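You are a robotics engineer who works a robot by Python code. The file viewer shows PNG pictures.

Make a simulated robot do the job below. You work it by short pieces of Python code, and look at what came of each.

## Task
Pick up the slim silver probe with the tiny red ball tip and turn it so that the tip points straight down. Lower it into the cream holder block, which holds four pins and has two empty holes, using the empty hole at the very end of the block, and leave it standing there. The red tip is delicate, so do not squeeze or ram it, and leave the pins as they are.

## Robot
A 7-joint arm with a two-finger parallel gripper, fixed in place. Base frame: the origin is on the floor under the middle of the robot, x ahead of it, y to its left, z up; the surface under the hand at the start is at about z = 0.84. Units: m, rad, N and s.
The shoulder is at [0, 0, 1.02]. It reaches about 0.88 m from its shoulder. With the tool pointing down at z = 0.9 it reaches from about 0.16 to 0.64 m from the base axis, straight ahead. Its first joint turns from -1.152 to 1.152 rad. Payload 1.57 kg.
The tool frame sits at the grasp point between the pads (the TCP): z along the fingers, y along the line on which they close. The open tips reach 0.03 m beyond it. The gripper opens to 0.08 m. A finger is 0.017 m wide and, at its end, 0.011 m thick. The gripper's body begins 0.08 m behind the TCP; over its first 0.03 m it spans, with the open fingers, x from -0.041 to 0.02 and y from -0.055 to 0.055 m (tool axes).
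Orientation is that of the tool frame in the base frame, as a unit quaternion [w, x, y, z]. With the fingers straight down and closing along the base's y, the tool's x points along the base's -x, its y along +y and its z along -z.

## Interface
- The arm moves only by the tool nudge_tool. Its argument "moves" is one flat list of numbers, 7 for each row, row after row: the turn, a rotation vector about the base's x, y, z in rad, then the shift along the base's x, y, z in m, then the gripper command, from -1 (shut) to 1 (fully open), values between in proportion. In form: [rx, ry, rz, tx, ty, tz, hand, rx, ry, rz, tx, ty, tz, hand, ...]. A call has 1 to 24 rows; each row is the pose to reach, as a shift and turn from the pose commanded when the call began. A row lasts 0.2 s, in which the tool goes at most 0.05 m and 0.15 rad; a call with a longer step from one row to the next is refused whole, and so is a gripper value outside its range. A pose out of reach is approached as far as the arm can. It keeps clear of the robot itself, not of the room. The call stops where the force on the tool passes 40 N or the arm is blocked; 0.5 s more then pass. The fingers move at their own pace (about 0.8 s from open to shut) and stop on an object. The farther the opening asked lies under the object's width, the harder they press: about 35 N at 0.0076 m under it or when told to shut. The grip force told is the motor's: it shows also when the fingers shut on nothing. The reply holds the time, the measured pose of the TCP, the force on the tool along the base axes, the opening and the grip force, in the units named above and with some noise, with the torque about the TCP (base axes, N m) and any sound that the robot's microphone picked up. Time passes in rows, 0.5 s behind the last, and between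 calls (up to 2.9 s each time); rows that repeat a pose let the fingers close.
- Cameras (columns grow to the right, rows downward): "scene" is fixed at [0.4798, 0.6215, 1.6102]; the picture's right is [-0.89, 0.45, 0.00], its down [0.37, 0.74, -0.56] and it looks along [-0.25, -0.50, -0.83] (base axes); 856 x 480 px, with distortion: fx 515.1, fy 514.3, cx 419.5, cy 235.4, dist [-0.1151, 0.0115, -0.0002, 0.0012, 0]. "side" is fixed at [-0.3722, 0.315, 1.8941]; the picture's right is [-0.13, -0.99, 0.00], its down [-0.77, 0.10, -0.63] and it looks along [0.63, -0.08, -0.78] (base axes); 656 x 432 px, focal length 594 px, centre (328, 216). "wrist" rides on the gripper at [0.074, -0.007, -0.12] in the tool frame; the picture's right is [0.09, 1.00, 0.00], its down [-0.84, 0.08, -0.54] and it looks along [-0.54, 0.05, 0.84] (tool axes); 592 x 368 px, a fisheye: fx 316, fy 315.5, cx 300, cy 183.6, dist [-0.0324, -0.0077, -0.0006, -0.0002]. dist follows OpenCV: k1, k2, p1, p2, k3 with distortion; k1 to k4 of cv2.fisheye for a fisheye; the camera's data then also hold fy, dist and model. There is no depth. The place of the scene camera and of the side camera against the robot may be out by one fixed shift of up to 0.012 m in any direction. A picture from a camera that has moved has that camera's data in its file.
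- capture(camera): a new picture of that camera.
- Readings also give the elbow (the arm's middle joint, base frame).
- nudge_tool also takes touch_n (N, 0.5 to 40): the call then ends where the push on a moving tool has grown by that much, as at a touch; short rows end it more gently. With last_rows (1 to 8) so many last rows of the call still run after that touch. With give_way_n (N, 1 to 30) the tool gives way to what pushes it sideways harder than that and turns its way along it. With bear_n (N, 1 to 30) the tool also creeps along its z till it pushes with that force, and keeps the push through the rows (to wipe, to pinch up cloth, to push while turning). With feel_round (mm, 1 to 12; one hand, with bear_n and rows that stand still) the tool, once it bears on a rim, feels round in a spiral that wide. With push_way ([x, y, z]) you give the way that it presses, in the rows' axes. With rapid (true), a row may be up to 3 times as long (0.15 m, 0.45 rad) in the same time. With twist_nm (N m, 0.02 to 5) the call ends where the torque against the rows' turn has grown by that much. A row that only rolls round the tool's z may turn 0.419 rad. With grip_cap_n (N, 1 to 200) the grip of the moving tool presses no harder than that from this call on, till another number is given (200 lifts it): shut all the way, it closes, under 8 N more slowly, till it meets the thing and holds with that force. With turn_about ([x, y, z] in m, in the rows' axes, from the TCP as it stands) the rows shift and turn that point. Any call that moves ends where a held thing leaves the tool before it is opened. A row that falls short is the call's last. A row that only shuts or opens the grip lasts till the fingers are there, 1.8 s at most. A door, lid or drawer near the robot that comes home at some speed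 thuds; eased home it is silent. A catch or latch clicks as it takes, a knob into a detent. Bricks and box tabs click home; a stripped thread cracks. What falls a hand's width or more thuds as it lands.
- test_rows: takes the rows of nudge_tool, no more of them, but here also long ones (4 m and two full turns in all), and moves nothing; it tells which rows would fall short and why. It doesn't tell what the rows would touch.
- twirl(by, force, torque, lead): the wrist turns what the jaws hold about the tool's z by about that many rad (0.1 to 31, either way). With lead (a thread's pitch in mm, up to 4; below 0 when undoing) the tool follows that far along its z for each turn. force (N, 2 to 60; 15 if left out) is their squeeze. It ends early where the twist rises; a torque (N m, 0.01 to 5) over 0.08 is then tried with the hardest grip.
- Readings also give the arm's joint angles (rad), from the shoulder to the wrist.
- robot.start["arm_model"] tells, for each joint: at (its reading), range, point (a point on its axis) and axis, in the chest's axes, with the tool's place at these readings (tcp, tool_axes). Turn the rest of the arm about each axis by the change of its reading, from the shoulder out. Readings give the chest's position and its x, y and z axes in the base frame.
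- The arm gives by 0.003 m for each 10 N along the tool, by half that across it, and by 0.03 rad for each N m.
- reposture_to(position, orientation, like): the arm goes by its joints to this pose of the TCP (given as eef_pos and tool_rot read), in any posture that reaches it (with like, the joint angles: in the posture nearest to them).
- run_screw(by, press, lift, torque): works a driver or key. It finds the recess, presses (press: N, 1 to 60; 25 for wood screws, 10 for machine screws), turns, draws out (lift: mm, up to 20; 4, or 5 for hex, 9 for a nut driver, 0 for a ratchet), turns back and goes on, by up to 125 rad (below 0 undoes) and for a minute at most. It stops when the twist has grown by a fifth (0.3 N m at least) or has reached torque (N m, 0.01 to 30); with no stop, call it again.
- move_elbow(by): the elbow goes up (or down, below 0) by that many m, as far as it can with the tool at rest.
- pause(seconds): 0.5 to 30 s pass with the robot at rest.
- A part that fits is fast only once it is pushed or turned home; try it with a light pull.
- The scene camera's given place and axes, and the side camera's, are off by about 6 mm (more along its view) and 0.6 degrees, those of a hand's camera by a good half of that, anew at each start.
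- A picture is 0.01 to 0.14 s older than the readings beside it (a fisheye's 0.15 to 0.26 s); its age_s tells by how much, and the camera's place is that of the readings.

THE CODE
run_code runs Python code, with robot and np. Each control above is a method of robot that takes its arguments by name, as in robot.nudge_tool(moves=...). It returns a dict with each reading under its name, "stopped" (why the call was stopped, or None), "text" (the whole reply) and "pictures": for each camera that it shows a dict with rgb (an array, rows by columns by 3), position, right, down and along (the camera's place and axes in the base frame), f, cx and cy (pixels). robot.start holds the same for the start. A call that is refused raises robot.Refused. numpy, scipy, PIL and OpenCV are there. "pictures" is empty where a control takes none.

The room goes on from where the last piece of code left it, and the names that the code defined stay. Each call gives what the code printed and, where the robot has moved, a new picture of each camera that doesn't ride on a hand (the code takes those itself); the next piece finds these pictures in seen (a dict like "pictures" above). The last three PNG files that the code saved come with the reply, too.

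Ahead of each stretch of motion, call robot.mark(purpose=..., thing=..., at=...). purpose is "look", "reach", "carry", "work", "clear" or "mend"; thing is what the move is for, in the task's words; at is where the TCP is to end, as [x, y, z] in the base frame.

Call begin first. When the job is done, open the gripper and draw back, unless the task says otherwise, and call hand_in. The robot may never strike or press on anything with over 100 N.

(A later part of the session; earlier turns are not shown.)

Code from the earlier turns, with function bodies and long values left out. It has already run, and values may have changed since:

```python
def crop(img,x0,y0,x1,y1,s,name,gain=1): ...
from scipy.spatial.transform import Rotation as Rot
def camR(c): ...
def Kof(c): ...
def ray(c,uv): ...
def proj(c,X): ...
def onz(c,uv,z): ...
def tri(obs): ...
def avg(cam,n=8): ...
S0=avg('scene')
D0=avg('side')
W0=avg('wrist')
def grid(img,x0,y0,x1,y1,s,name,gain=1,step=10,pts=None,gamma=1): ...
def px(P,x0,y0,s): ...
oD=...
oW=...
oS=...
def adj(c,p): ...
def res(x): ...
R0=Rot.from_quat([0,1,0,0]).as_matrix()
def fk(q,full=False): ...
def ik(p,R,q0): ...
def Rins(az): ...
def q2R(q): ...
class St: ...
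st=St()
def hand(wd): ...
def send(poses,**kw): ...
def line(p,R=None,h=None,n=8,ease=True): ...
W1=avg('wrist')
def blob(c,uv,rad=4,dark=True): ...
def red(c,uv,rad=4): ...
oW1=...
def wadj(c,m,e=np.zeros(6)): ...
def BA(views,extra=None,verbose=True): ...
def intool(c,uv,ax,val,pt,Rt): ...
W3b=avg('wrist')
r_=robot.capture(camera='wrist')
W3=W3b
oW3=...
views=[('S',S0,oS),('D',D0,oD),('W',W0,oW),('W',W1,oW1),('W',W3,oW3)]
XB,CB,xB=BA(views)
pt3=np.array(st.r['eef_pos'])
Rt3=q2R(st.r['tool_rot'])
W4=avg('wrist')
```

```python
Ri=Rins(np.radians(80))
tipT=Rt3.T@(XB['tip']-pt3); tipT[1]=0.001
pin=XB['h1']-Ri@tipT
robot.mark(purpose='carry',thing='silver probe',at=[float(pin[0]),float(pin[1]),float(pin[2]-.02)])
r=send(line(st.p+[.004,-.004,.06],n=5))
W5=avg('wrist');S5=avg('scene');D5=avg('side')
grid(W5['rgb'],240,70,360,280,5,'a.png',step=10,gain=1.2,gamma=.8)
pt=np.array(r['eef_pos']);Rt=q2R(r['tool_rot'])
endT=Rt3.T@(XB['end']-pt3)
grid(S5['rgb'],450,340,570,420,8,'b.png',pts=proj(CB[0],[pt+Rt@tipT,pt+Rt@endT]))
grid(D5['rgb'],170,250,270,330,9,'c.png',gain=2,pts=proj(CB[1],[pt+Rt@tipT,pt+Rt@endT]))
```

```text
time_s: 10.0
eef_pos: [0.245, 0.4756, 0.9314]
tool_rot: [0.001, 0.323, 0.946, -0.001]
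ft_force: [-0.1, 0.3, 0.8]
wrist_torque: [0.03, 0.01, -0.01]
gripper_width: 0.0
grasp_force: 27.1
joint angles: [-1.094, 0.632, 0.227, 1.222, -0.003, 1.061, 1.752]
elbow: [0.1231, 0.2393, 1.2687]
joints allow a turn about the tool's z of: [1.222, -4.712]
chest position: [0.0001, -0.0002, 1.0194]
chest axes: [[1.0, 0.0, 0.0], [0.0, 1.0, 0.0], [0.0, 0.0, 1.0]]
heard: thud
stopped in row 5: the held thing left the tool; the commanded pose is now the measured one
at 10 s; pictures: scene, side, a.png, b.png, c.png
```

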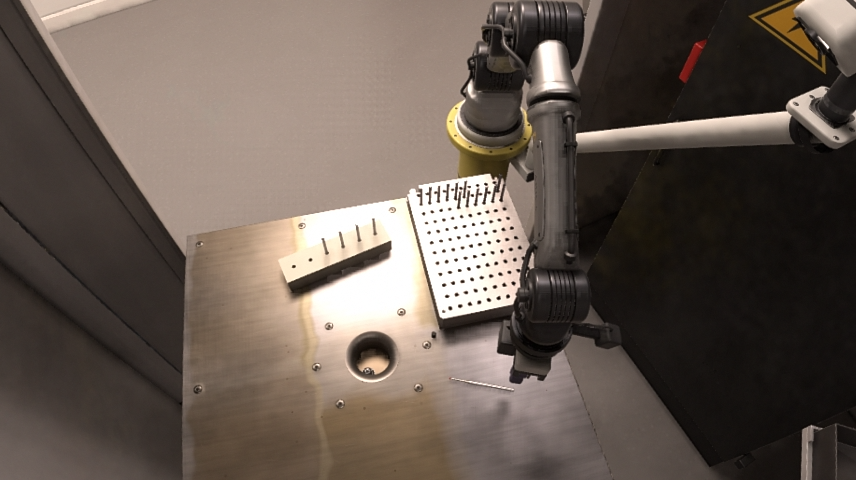

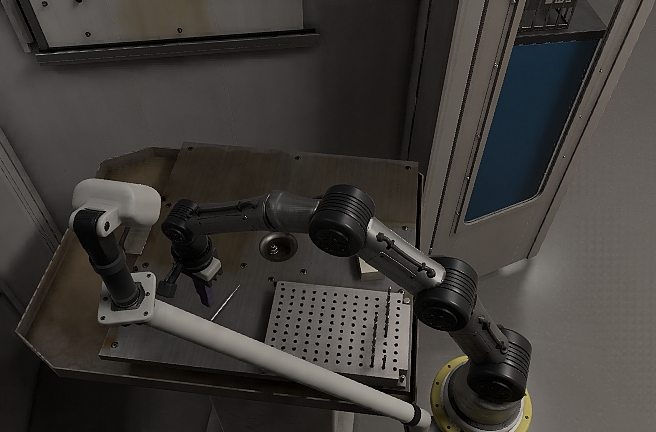

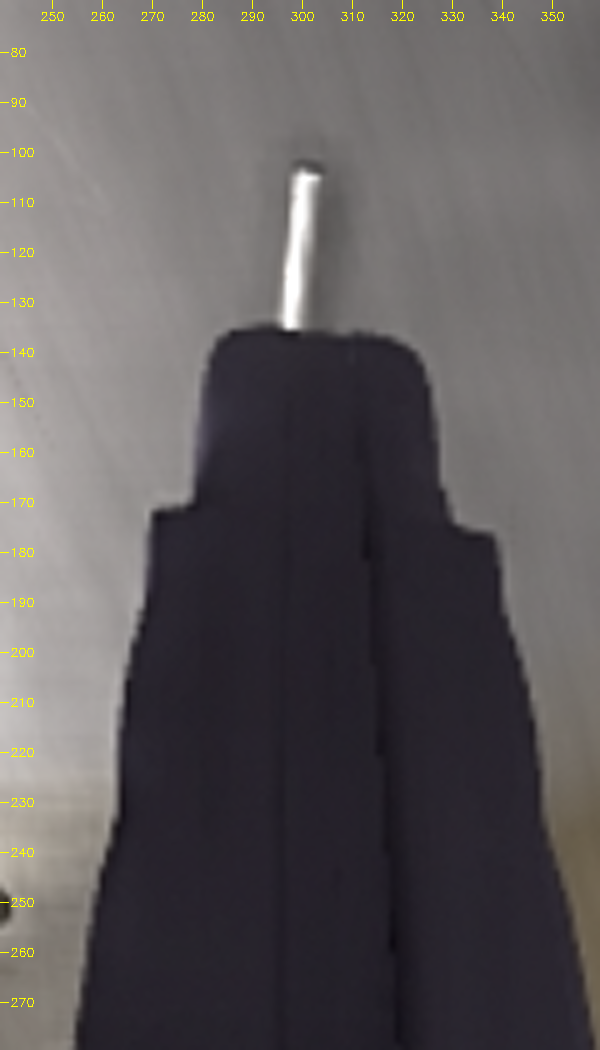

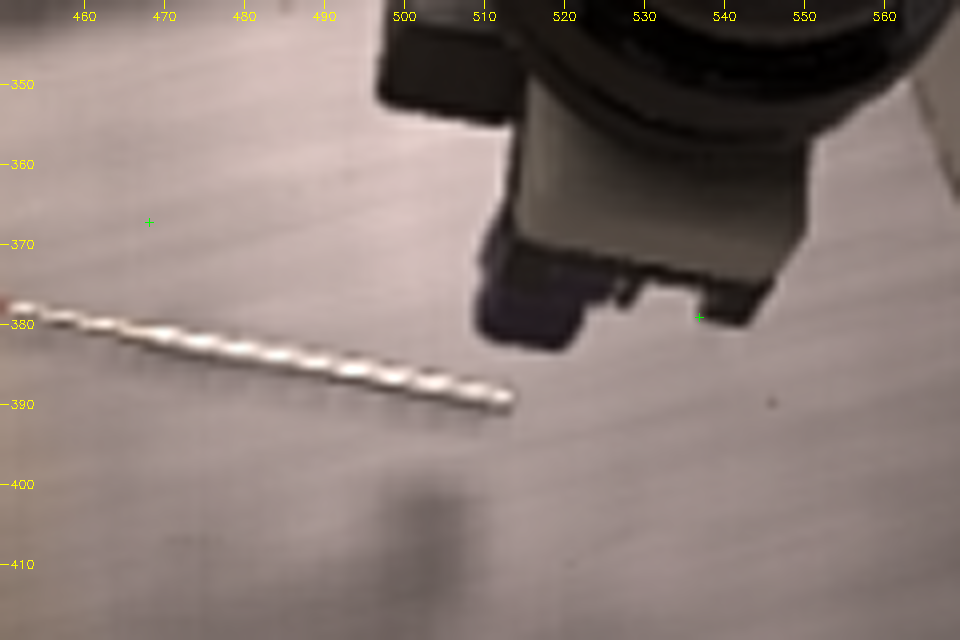

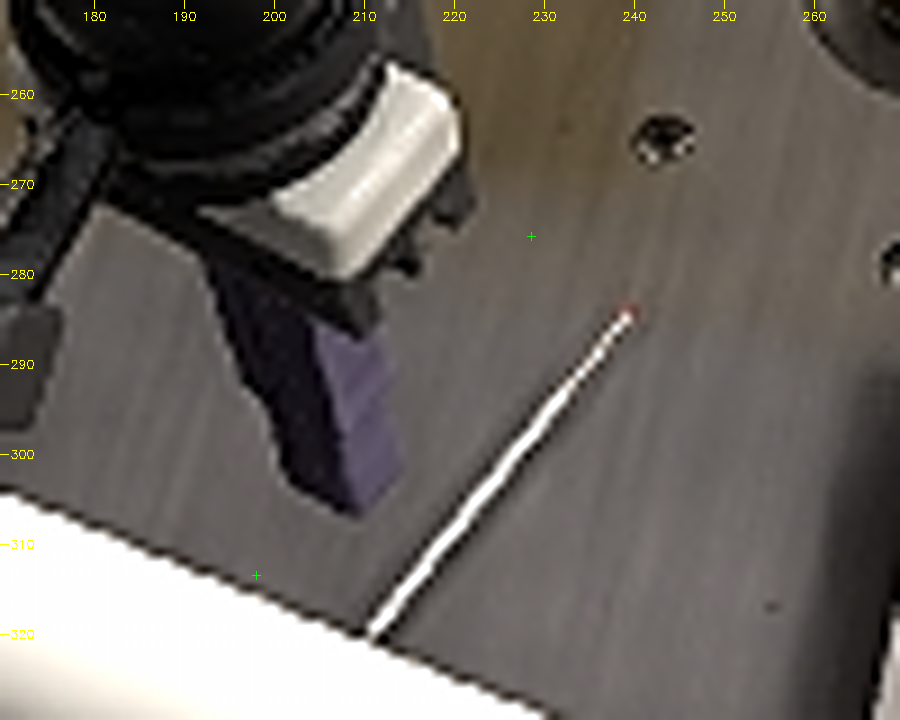

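```python
print([list(l['pictures'].keys()) for l in st.log])
grid(W0['rgb'],365,130,435,220,12,'a.png',gain=1.6,gamma=.8)
grid(W3['rgb'],255,120,355,200,12,'b.png',gain=2.2,gamma=.7)
S5b=avg('scene');D5b=avg('side');W5b=avg('wrist')
grid(S5b['rgb'],435,355,535,405,12,'c.png')
print(red(S5b,(450,378),3),red(D5b,(240,284),3),red(S5,(450,378),3),red(D5,(240,284),3))
```

```text
[[], [], [], [], []]
[449.30431373 377.84313724] [239.30901893 284.02586842] [449.29477823 377.84631686] [239.31414908 284.04449265]
at 10 s; pictures: a.png, b.png, c.png
```

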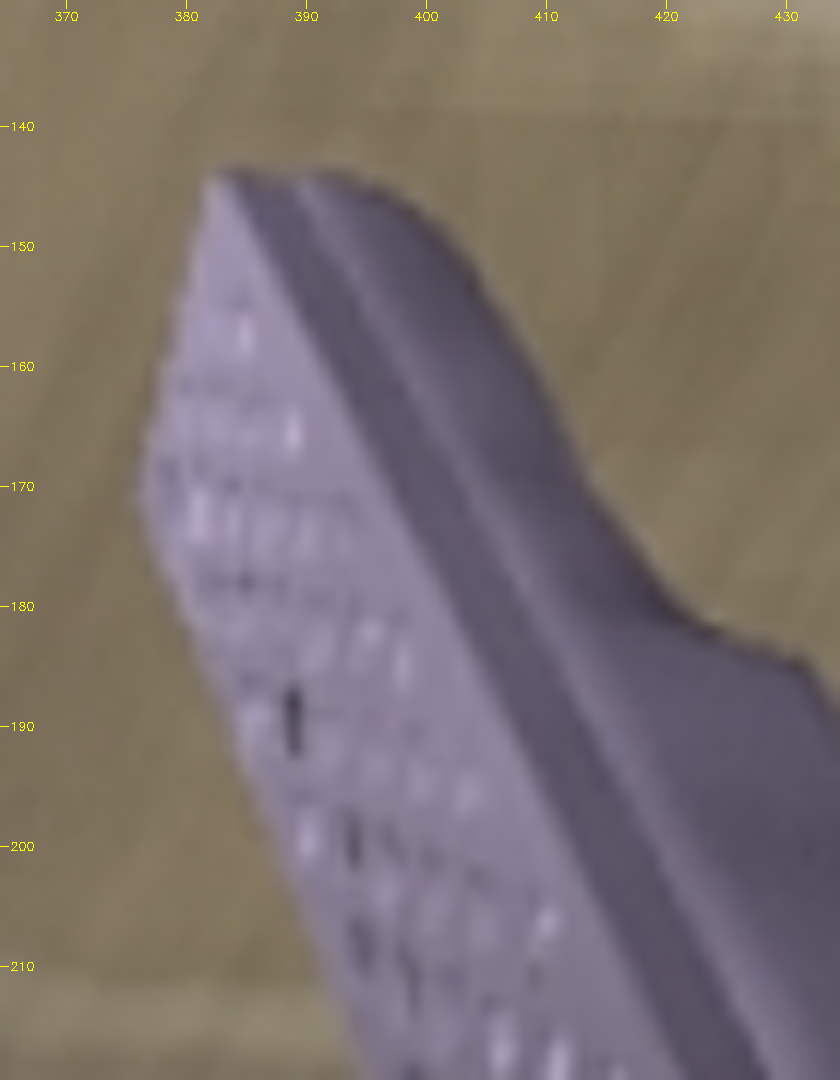

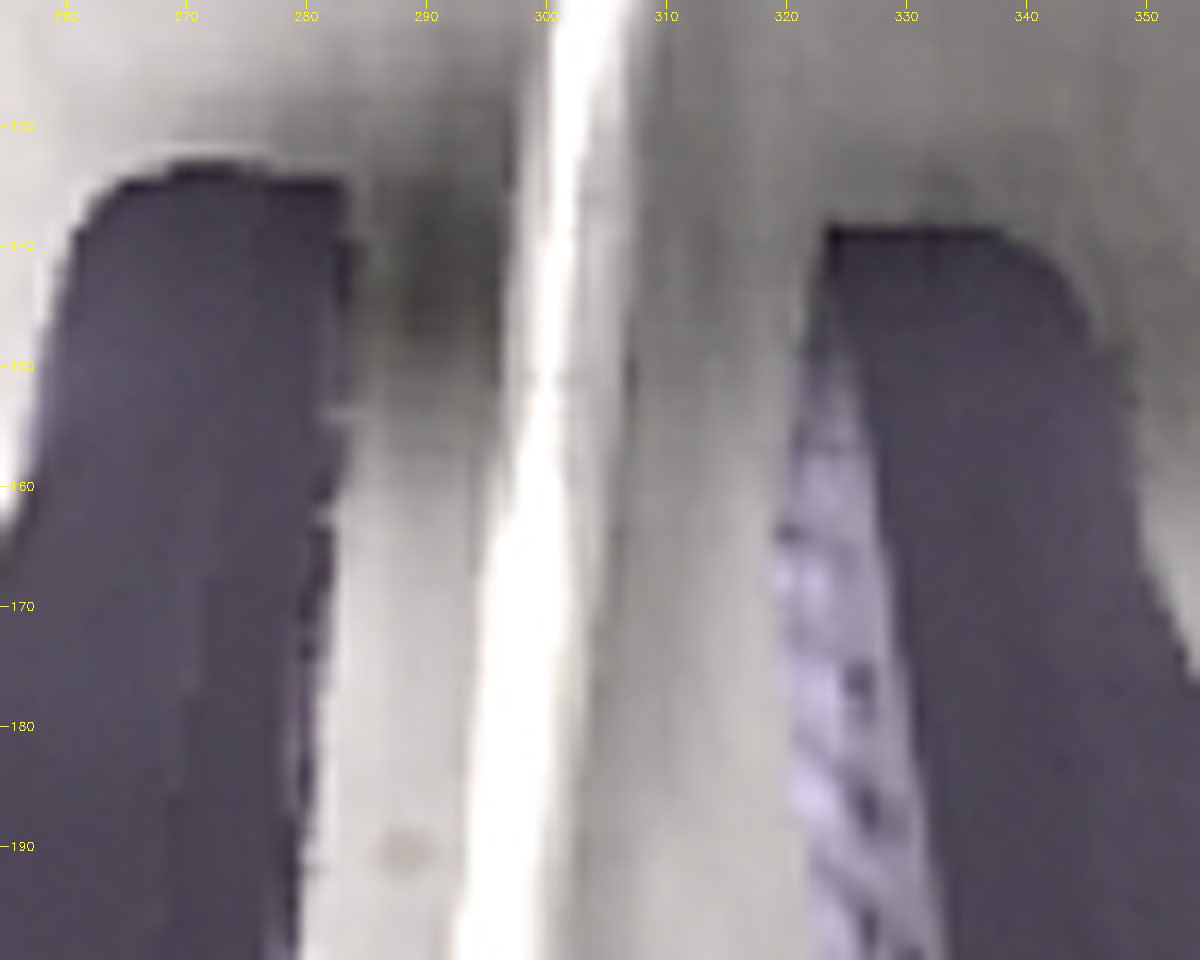

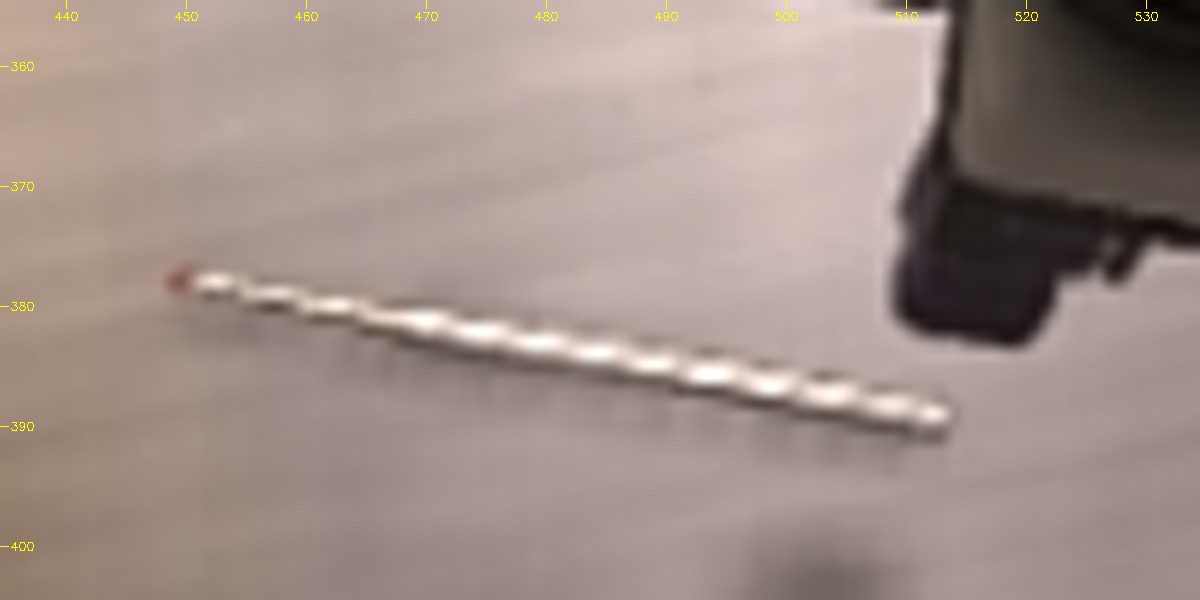

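```python
tip2,r1=tri([(CB[0],red(S5b,(450,378),3)),(CB[1],red(D5b,(240,284),3))])
end2,r2=tri([(CB[0],px((948,415),435,355,12)),(wadj(W5b,xB[12:18]),px((308,170),240,70,5))])
print(tip2,r1,end2,r2)
tip2=onz(CB[0],red(S5b,(450,378),3),XB['tip'][2]); end2=onz(CB[0],px((948,415),435,355,12),XB['end'][2])
u=tip2-end2;print(tip2,end2,np.linalg.norm(u));u[2]=0;u/=np.linalg.norm(u);yaw=np.arctan2(u[1],u[0]);print(yaw)
Rg=Rot.from_rotvec([0,0,yaw]).as_matrix()@R0
g=tip2-.066*u
robot.mark(purpose='mend',thing='silver probe',at=[float(g[0]),float(g[1]),0.869])
L=line([g[0],g[1],.879],Rg,n=6)
L=[(p,R,hand(.018)) for p,R,h in L]
r=send(L,grip_cap_n=200)
W6=avg('wrist');S6=avg('scene');D6=avg('side')
grid(W6['rgb'],200,60,400,290,4.5,'a.png',step=20,gain=1.2,gamma=.8,pts=proj(wadj(W6,xB[12:18]),[tip2,end2]))
```

```text
[0.32020724 0.4181819  0.84902901] [array([0.2, 0.1]), array([ 0.1, -0.1])] [0.24225192 0.47767211 0.84966003] [array([-0.1, -0.2]), array([ 0.5, -0.3])]
[0.32024414 0.41777232 0.84865121] [0.24166043 0.47770425 0.84767973] 0.09883410502955124
-0.6515485503238101
time_s: 11.4
eef_pos: [0.2696, 0.4562, 0.8784]
tool_rot: [0.001, 0.319, 0.948, 0.0]
ft_force: [0.3, 0.3, 0.2]
wrist_torque: [0.03, 0.0, -0.03]
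gripper_width: 0.0178
grasp_force: 0.0
joint angles: [-1.04, 0.661, 0.29, 1.26, -0.002, 0.93, 1.688]
elbow: [0.1402, 0.2435, 1.2505]
joints allow a turn about the tool's z of: [1.222, -4.712]
chest position: [0.0001, -0.0002, 1.0194]
chest axes: [[1.0, 0.0, 0.0], [0.0, 1.0, 0.0], [0.0, 0.0, 1.0]]
at 11 s; pictures: scene, side, a.png
```

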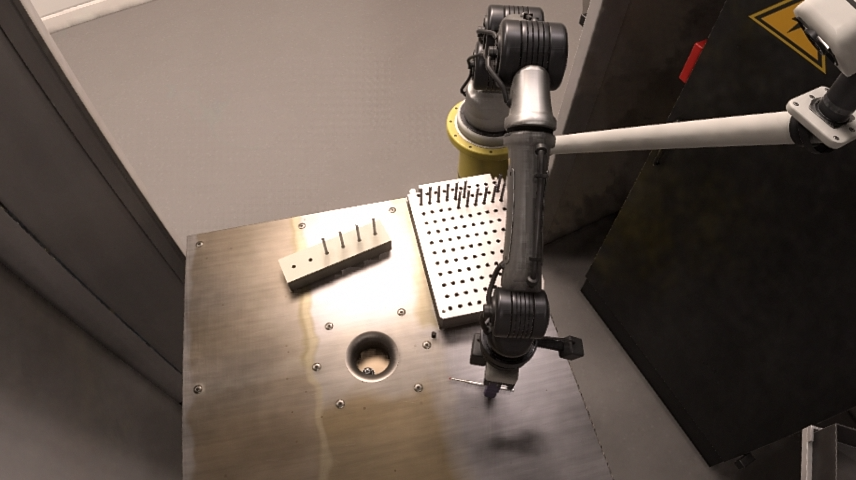

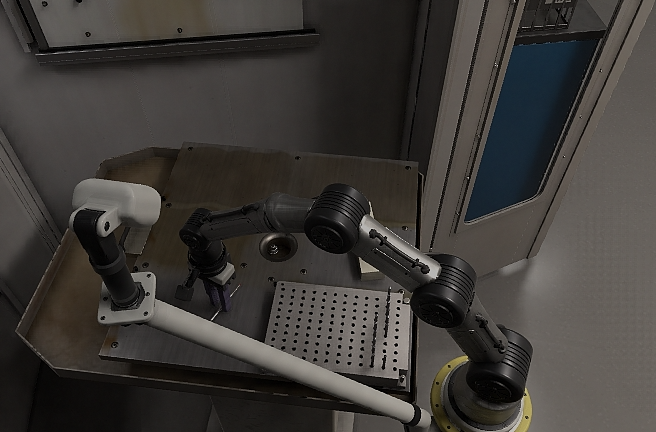

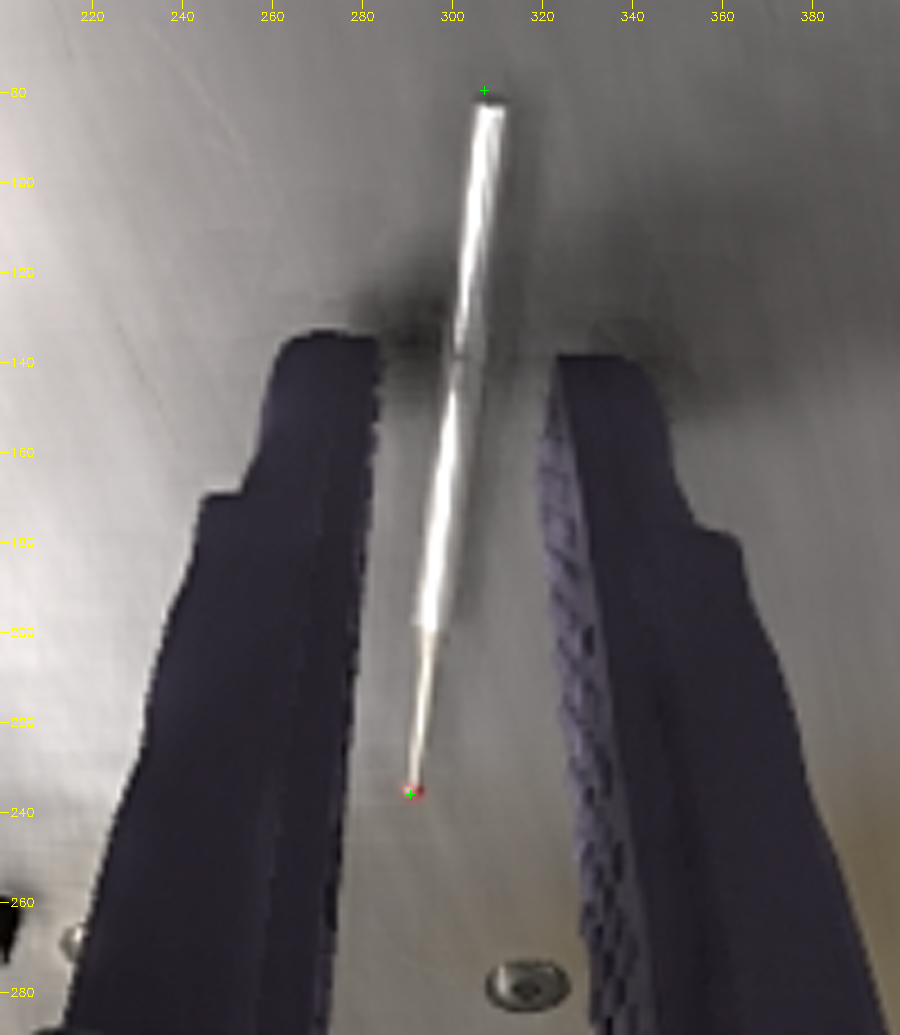

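```python
L=line(st.p+[0,0,-.0108],h=hand(.011),n=6)
L+=[L[-1]]*2
r=send(L)
W7=avg('wrist')
grid(W7['rgb'],250,70,350,270,5,'a.png',step=10,gain=1.2,gamma=.8)
```

```text
time_s: 13.5
eef_pos: [0.2681, 0.4573, 0.8704]
tool_rot: [0.0, 0.319, 0.948, 0.001]
ft_force: [-0.6, -1.4, 5.9]
mean force: [-0.73, -1.37, 5.67]
wrist_torque: [-0.03, 0.09, -0.04]
gripper_width: 0.0115
grasp_force: 0.4
joint angles: [-1.04, 0.672, 0.298, 1.26, 0.0, 0.913, 1.688]
elbow: [0.1399, 0.243, 1.2456]
joints allow a turn about the tool's z of: [1.222, -4.712]
chest position: [0.0001, -0.0003, 1.0194]
chest axes: [[1.0, 0.0, 0.0001], [0.0, 1.0, 0.0001], [-0.0001, -0.0001, 1.0]]
at 14 s; pictures: scene, side, a.png
```

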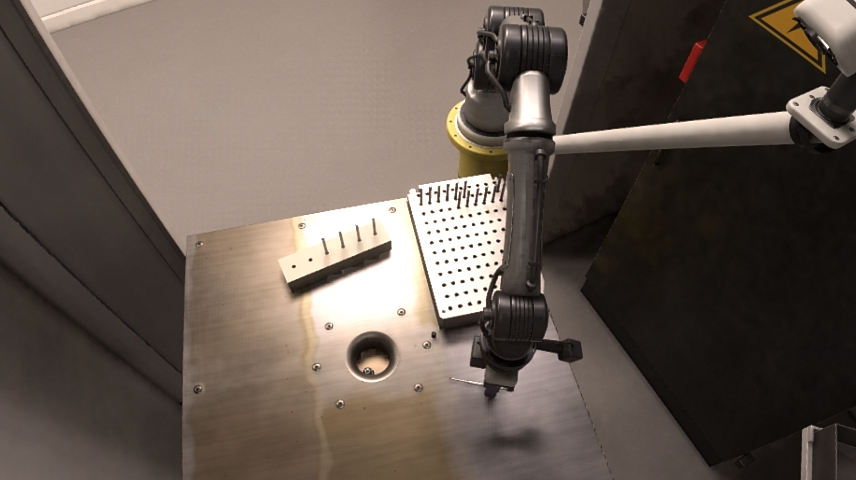

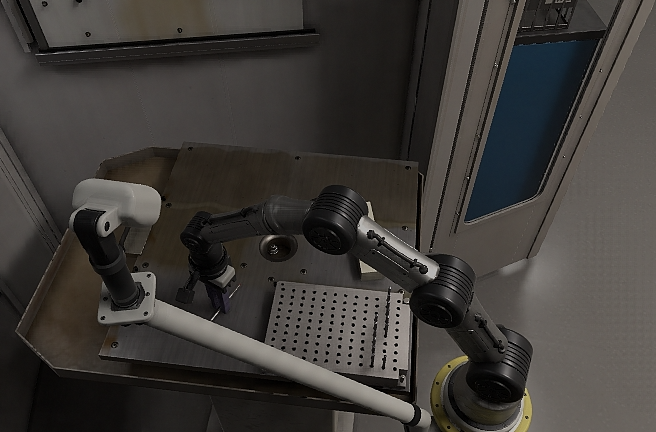

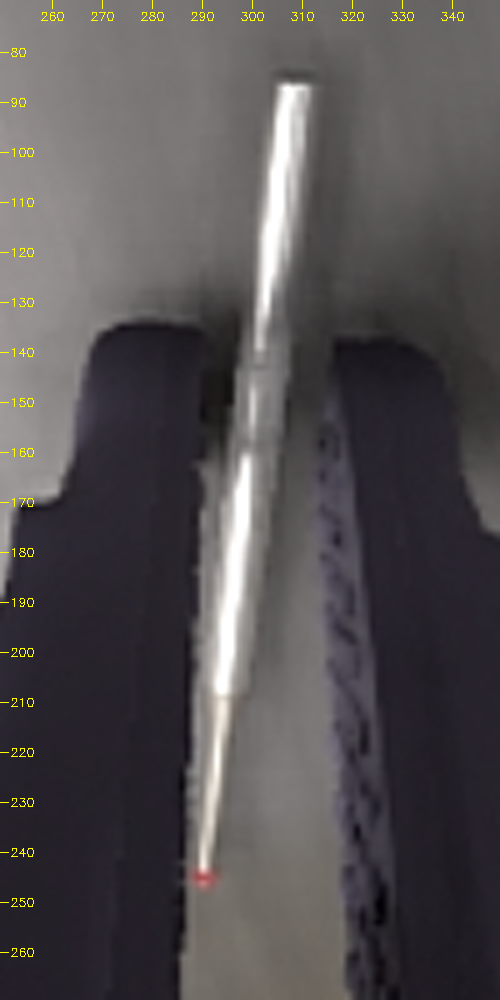

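```python
r=send([(st.p.copy(),st.R.copy(),hand(.003))]*3)
W8=avg('wrist')
grid(W8['rgb'],250,70,350,270,5,'a.png',step=10,gain=1.2,gamma=.8)
```

```text
time_s: 14.5
eef_pos: [0.2683, 0.4577, 0.8704]
tool_rot: [0.0, 0.317, 0.948, 0.001]
ft_force: [-1.6, -1.5, 6.4]
mean force: [-0.81, -1.04, 5.92]
wrist_torque: [-0.05, 0.07, -0.01]
gripper_width: 0.0041
grasp_force: 5.8
joint angles: [-1.04, 0.672, 0.297, 1.258, 0.0, 0.913, 1.688]
elbow: [0.1399, 0.243, 1.2456]
joints allow a turn about the tool's z of: [1.222, -4.712]
chest position: [0.0001, -0.0003, 1.0194]
chest axes: [[1.0, 0.0, 0.0001], [0.0, 1.0, 0.0001], [-0.0001, -0.0001, 1.0]]
at 15 s; pictures: scene, side, a.png
```

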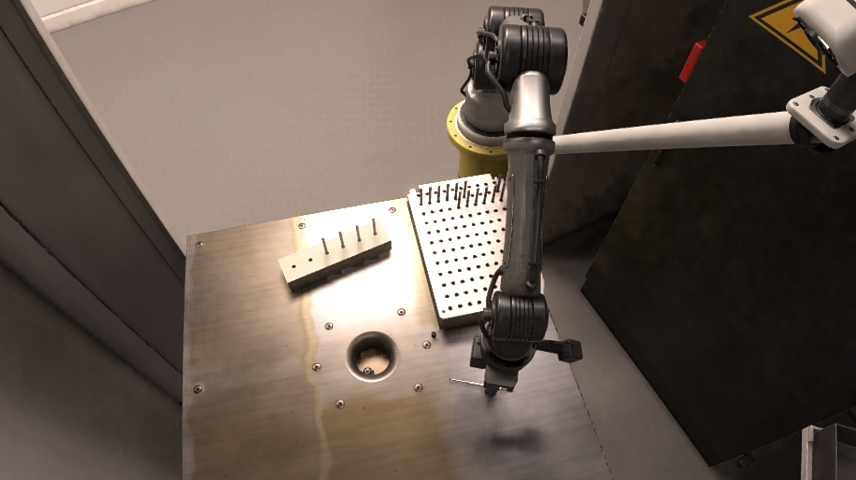

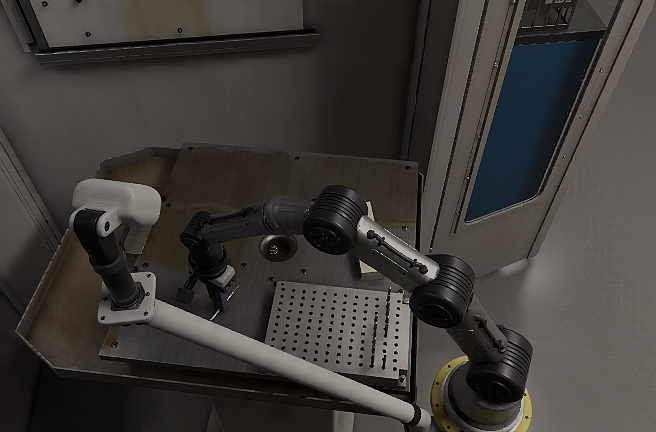

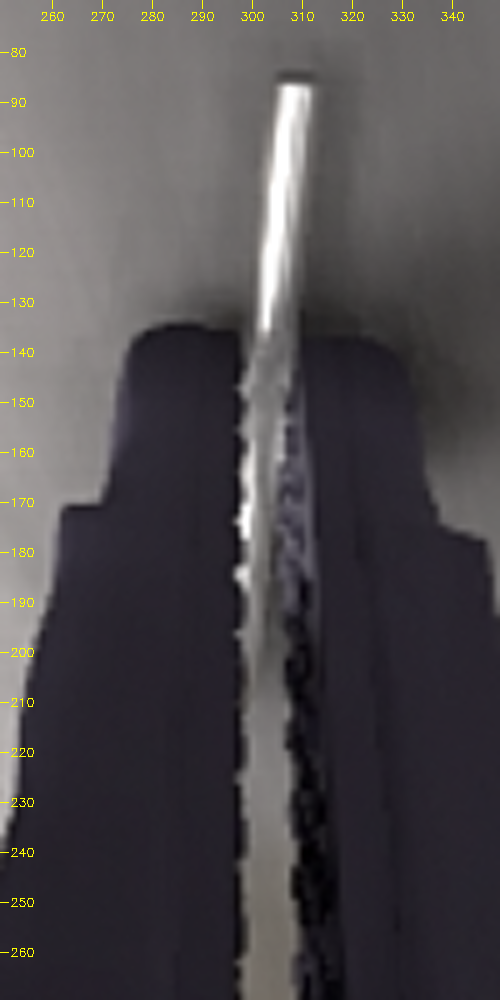

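```python
def endpix(c):
    # centre line and end of the bright shank behind the fingers
    im=c['rgb'].mean(2); return im[70:135,295:322]
robot.mark(purpose='mend',thing='silver probe',at=[float(st.p[0]),float(st.p[1]),float(st.p[2]+.009)])
r=send(line(st.p+[0,0,.009],n=4))
W9=avg('wrist');S9=avg('scene');D9=avg('side')
r=robot.pause(seconds=2.0);print(r['text'])
W10=avg('wrist');S10=avg('scene');D10=avg('side')
im=np.concatenate([w['rgb'][70:220,280:330] for w in (W8,W9,W10)],1)
grid(im,0,0,150,150,7,'a.png',gain=1.2,gamma=.8,step=200)
for S_,D_ in ((S6,D6),(S9,D9),(S10,D10)):
    a=red(S_,(450,377),4);b=red(D_,(239,283),4);print(a,b,tri([(CB[0],a),(CB[1],b)]))
```

```text
time_s: 15.6
eef_pos: [0.2689, 0.4584, 0.8765]
tool_rot: [0.0, 0.317, 0.948, 0.0]
ft_force: [-0.1, -0.2, 0.1]
wrist_torque: [0.02, 0.01, 0.02]
gripper_width: 0.0041
grasp_force: 5.5
joint angles: [-1.04, 0.665, 0.293, 1.258, 0.0, 0.925, 1.688]
elbow: [0.1403, 0.242, 1.248]
joints allow a turn about the tool's z of: [1.222, -4.712]
chest position: [0.0001, -0.0002, 1.0194]
chest axes: [[1.0, 0.0, 0.0], [0.0, 1.0, 0.0], [0.0, 0.0, 1.0]]
time_s: 17.6
eef_pos: [0.2689, 0.4583, 0.8766]
tool_rot: [0.0, 0.317, 0.948, 0.0]
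ft_force: [0.8, 1.2, 0.1]
mean force: [-0.14, 0.1, -0.03]
wrist_torque: [-0.01, 0.03, 0.02]
gripper_width: 0.0041
grasp_force: 5.6
joint angles: [-1.04, 0.665, 0.293, 1.26, 0.0, 0.925, 1.688]
elbow: [0.1403, 0.242, 1.248]
chest position: [0.0001, -0.0002, 1.0194]
chest axes: [[1.0, 0.0, 0.0], [0.0, 1.0, 0.0], [0.0, 0.0, 1.0]]
[449.29983139 377.85374854] [239.38323246 284.00971016] (array([0.32023472, 0.41810169, 0.84896098]), [array([0.1, 0.1]), array([ 0.1, -0.1])])
[449.37198006 377.06517279] [238.65351823 282.26285346] (array([0.32075134, 0.41880858, 0.85508134]), [array([0.2, 0.2]), array([ 0.1, -0.1])])
[449.31457184 376.98525259] [238.75822531 282.11228177] (array([0.32086115, 0.41864118, 0.85536313]), [array([0.1, 0.1]), array([ 0.1, -0.1])])
at 18 s; pictures: scene, side, a.png
```

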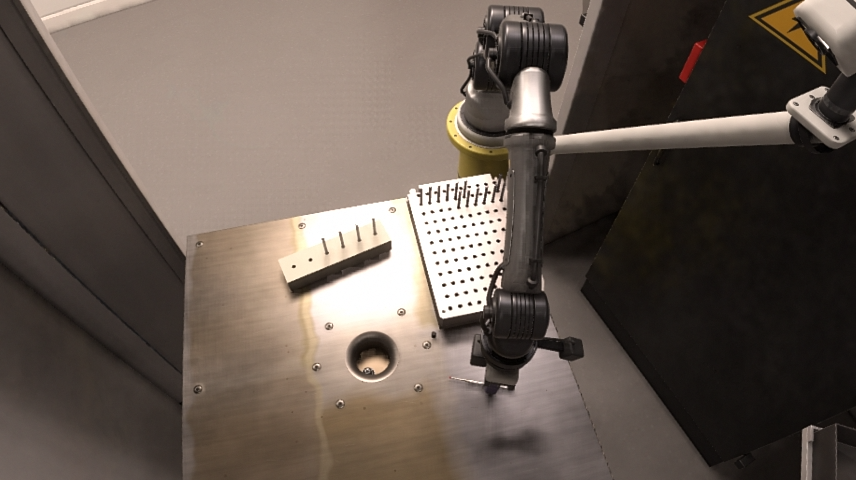

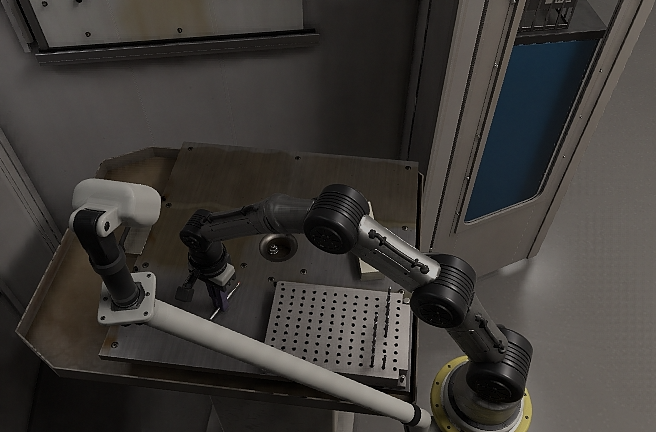

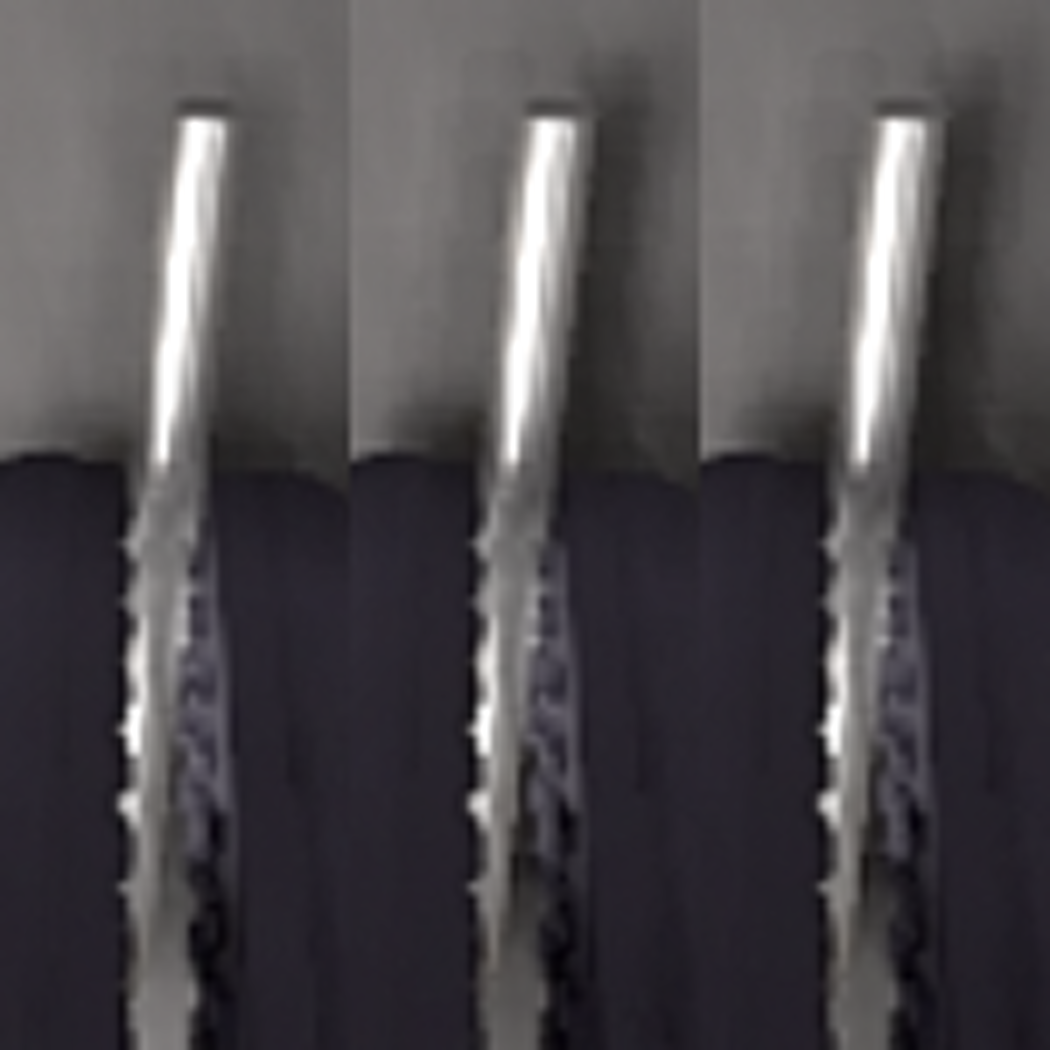

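```python
pt=np.array(r['eef_pos']);Rt=q2R(r['tool_rot'])
tipW=tri([(CB[0],red(S10,(450,377),4)),(CB[1],red(D10,(239,283),4))])[0]
tipT=Rt.T@(tipW-pt); print('tipT',tipT)
pt7=np.array(st.log[-3]['eef_pos']);Rt7=q2R(st.log[-3]['tool_rot']);print(pt7)
c7=wadj(W7,xB[12:18])
print('wrist: tip',Rt7.T@(onz(c7,red(W7,(290,245),4),pt7[2]-.0213)-pt7),'end',Rt7.T@(onz(c7,(308.5,85.5),pt7[2]-.0213)-pt7))
for uv in ((420,298),(535,255)): print(onz(CB[1],uv,0))
Ri=Rins(np.radians(80))
pre=XB['h1']+[0,0,.022]-Ri@tipT
def carry(p0_,R0_,p1,R1,n=24):
    rv=Rot.from_matrix(R1@R0_.T).as_rotvec();out=[]
    B=[p0_,p0_+[0,0,.17],p1+[0,0,.11],p1]
    def sm(t,a=.3):
        t=np.clip(t,0,1);v=1/(1-a)
        return v*t*t/(2*a) if t<a else 1-v*(1-t)**2/(2*a) if t>1-a else v*(t-a/2)
    for i in range(1,n+1):
        t=sm(i/n);p=(1-t)**3*B[0]+3*t*(1-t)**2*B[1]+3*t*t*(1-t)*B[2]+t**3*B[3]
        k=sm((i-2)/(n-4),.25)
        out.append((p,Rot.from_rotvec(rv*k).as_matrix()@R0_,st.h))
    return out
CP=carry(st.p,st.R,pre,Ri)
q=np.array(r['joint angles']);pp,RR=st.p,st.R;rows=[]
for p,R,h in CP:
    q,e=ik(p,R,q)
    print((p+R@tipT).round(3),(p+R@[-.041,0,-.09]).round(3),(p+R@[0,0,-.221]).round(3),round(np.linalg.norm(p-pp),3),round(Rot.from_matrix(R@RR.T).magnitude(),3),q.round(2));pp,RR=p,R
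    rows+=[*Rot.from_matrix(R@st.R.T).as_rotvec(),*(p-st.p),h]
print(robot.test_rows(moves=[float(x) for x in rows])['text'])
```

```text
tipT [-0.06536514 -0.0004263   0.02123687]
[0.2681 0.4573 0.8704]
wrist: tip [-6.31110852e-02 -6.68847836e-05  2.12596696e-02] end [0.03511525 0.00044201 0.02132327]
[ 0.73621173 -0.16472455  0.        ]
[ 0.87208994 -0.65622248  0.        ]
[0.319 0.418 0.858] [0.3   0.433 0.969] [0.268 0.458 1.1  ] 0.002 0.0 [-1.04  0.66  0.29  1.26  0.    0.93  1.69]
[0.32  0.418 0.864] [0.301 0.433 0.976] [0.268 0.458 1.107] 0.006 0.0 [-1.04  0.65  0.28  1.26 -0.    0.95  1.69]
[0.32  0.416 0.874] [0.301 0.43  0.985] [0.269 0.454 1.117] 0.01 0.012 [-1.04  0.63  0.28  1.27  0.01  0.96  1.69]
[0.321 0.413 0.885] [0.304 0.424 0.997] [0.274 0.445 1.13 ] 0.014 0.037 [-1.02  0.6   0.28  1.28  0.04  0.95  1.67]
[0.322 0.407 0.899] [0.308 0.413 1.011] [0.281 0.427 1.145] 0.018 0.061 [-0.99  0.55  0.28  1.32  0.1   0.94  1.64]
[0.326 0.397 0.913] [0.315 0.395 1.026] [0.292 0.401 1.161] 0.022 0.086 [-0.94  0.49  0.29  1.37  0.18  0.91  1.58]
[0.332 0.382 0.927] [0.324 0.371 1.04 ] [0.306 0.365 1.176] 0.027 0.111 [-0.87  0.41  0.31  1.43  0.3   0.87  1.49]
[0.341 0.362 0.94 ] [0.337 0.34  1.051] [0.323 0.321 1.187] 0.031 0.123 [-0.78  0.33  0.33  1.49  0.45  0.85  1.36]
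[0.351 0.34  0.95 ] [0.35  0.306 1.059] [0.341 0.274 1.192] 0.033 0.123 [-0.68  0.27  0.36  1.54  0.6   0.85  1.22]
[0.364 0.315 0.958] [0.364 0.271 1.063] [0.358 0.226 1.192] 0.034 0.123 [-0.56  0.22  0.39  1.57  0.75  0.89  1.07]
[0.377 0.29  0.963] [0.379 0.235 1.063] [0.375 0.177 1.188] 0.035 0.123 [-0.44  0.19  0.42  1.6   0.88  0.94  0.94]
[0.39  0.264 0.966] [0.393 0.199 1.06 ] [0.39  0.13  1.178] 0.035 0.123 [-0.32  0.18  0.45  1.61  0.99  1.02  0.82]
[0.404 0.239 0.967] [0.406 0.165 1.053] [0.404 0.084 1.164] 0.035 0.123 [-0.2   0.19  0.47  1.61  1.08  1.11  0.73]
[0.418 0.215 0.965] [0.419 0.132 1.043] [0.415 0.041 1.146] 0.034 0.123 [-0.1   0.22  0.49  1.6   1.16  1.2   0.66]
[0.431 0.193 0.961] [0.429 0.103 1.031] [0.425 0.002 1.123] 0.032 0.123 [-0.    0.27  0.51  1.58  1.23  1.28  0.61]
[0.442 0.175 0.955] [0.438 0.078 1.015] [ 0.431 -0.032  1.097] 0.029 0.123 [0.07 0.32 0.53 1.56 1.29 1.36 0.58]
[0.452 0.159 0.947] [0.445 0.057 0.997] [ 0.434 -0.06   1.068] 0.026 0.123 [0.14 0.38 0.55 1.54 1.35 1.44 0.55]
[0.459 0.15  0.937] [0.448 0.044 0.978] [ 0.434 -0.079  1.038] 0.021 0.111 [0.18 0.44 0.57 1.52 1.41 1.5  0.52]
[0.464 0.144 0.928] [0.45  0.036 0.961] [ 0.432 -0.09   1.013] 0.016 0.086 [0.2  0.49 0.59 1.51 1.46 1.54 0.51]
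[0.467 0.141 0.919] [0.45  0.032 0.947] [ 0.429 -0.095  0.993] 0.012 0.061 [0.22 0.52 0.61 1.5  1.49 1.57 0.49]
[0.468 0.14  0.911] [0.449 0.031 0.936] [ 0.427 -0.098  0.979] 0.009 0.037 [0.23 0.55 0.62 1.49 1.52 1.59 0.48]
[0.468 0.14  0.905] [0.449 0.03  0.929] [ 0.427 -0.099  0.97 ] 0.006 0.012 [0.23 0.57 0.62 1.48 1.52 1.59 0.47]
[0.468 0.14  0.901] [0.45  0.03  0.925] [ 0.427 -0.099  0.966] 0.004 0.0 [0.23 0.58 0.63 1.48 1.52 1.59 0.46]
[0.468 0.14  0.899] [0.45  0.03  0.924] [ 0.427 -0.099  0.965] 0.001 0.0 [0.23 0.58 0.63 1.48 1.52 1.59 0.46]
every row is in reach
at 18 s; pictures: scene, side
```

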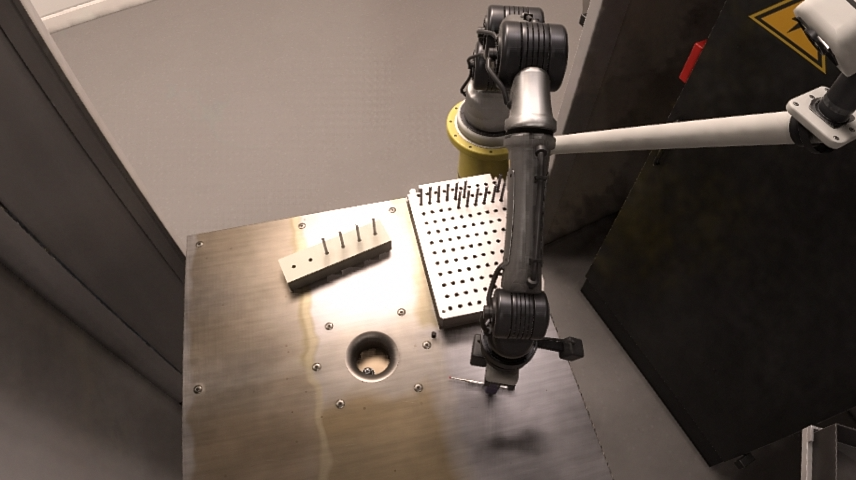

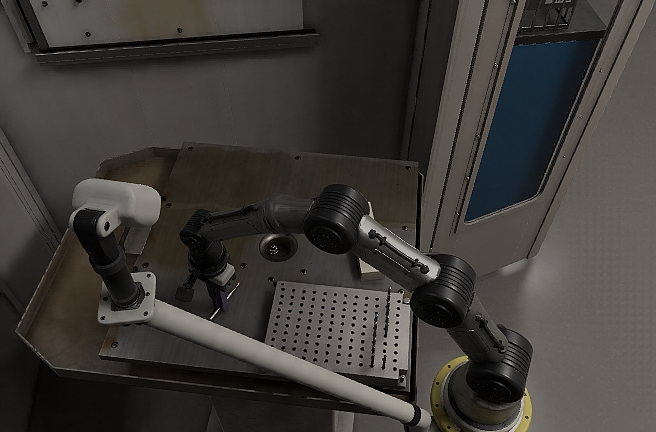

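```python
robot.mark(purpose='carry',thing='silver probe',at=[float(pre[0]),float(pre[1]),float(pre[2]-.048)])
r=send(CP)
W11=avg('wrist');S11=avg('scene',12);D11=avg('side',12)
pt=np.array(r['eef_pos']);Rt=q2R(r['tool_rot'])
endT=tipT+[.0985,0,0]
pp=[pt+Rt@tipT,pt+Rt@endT]
print(pp)
grid(S11['rgb'],255,190,345,290,10,'a.png',pts=proj(CB[0],pp))
grid(D11['rgb'],335,150,405,240,11,'b.png',gain=1.5,pts=proj(CB[1],pp))
grid(W11['rgb'],0,0,592,368,2.2,'c.png',step=50,pts=proj(wadj(W11,xB[12:18]),pp+[XB[k] for k in ('h1','h2','p1','p2','p3','p4','A','B','C','D','E','F')]))
```

```text
time_s: 22.8
eef_pos: [0.4653, 0.1177, 0.9631]
tool_rot: [-0.455, 0.543, 0.454, 0.54]
ft_force: [0.3, 0.8, -0.4]
wrist_torque: [-0.01, 0.02, 0.0]
gripper_width: 0.0041
grasp_force: 6.1
joint angles: [0.229, 0.586, 0.621, 1.48, 1.524, 1.592, 0.456]
elbow: [0.2769, -0.0646, 1.2132]
joints allow a turn about the tool's z of: [2.618, -3.665]
chest position: [0.0001, -0.0002, 1.0194]
chest axes: [[1.0, 0.0, 0.0], [0.0, 1.0, 0.0], [0.0, 0.0, 1.0]]
[array([0.46829012, 0.13858162, 0.89768742]), array([0.46869985, 0.13874362, 0.99618644])]
at 23 s; pictures: scene, side, a.png, b.png, c.png
```

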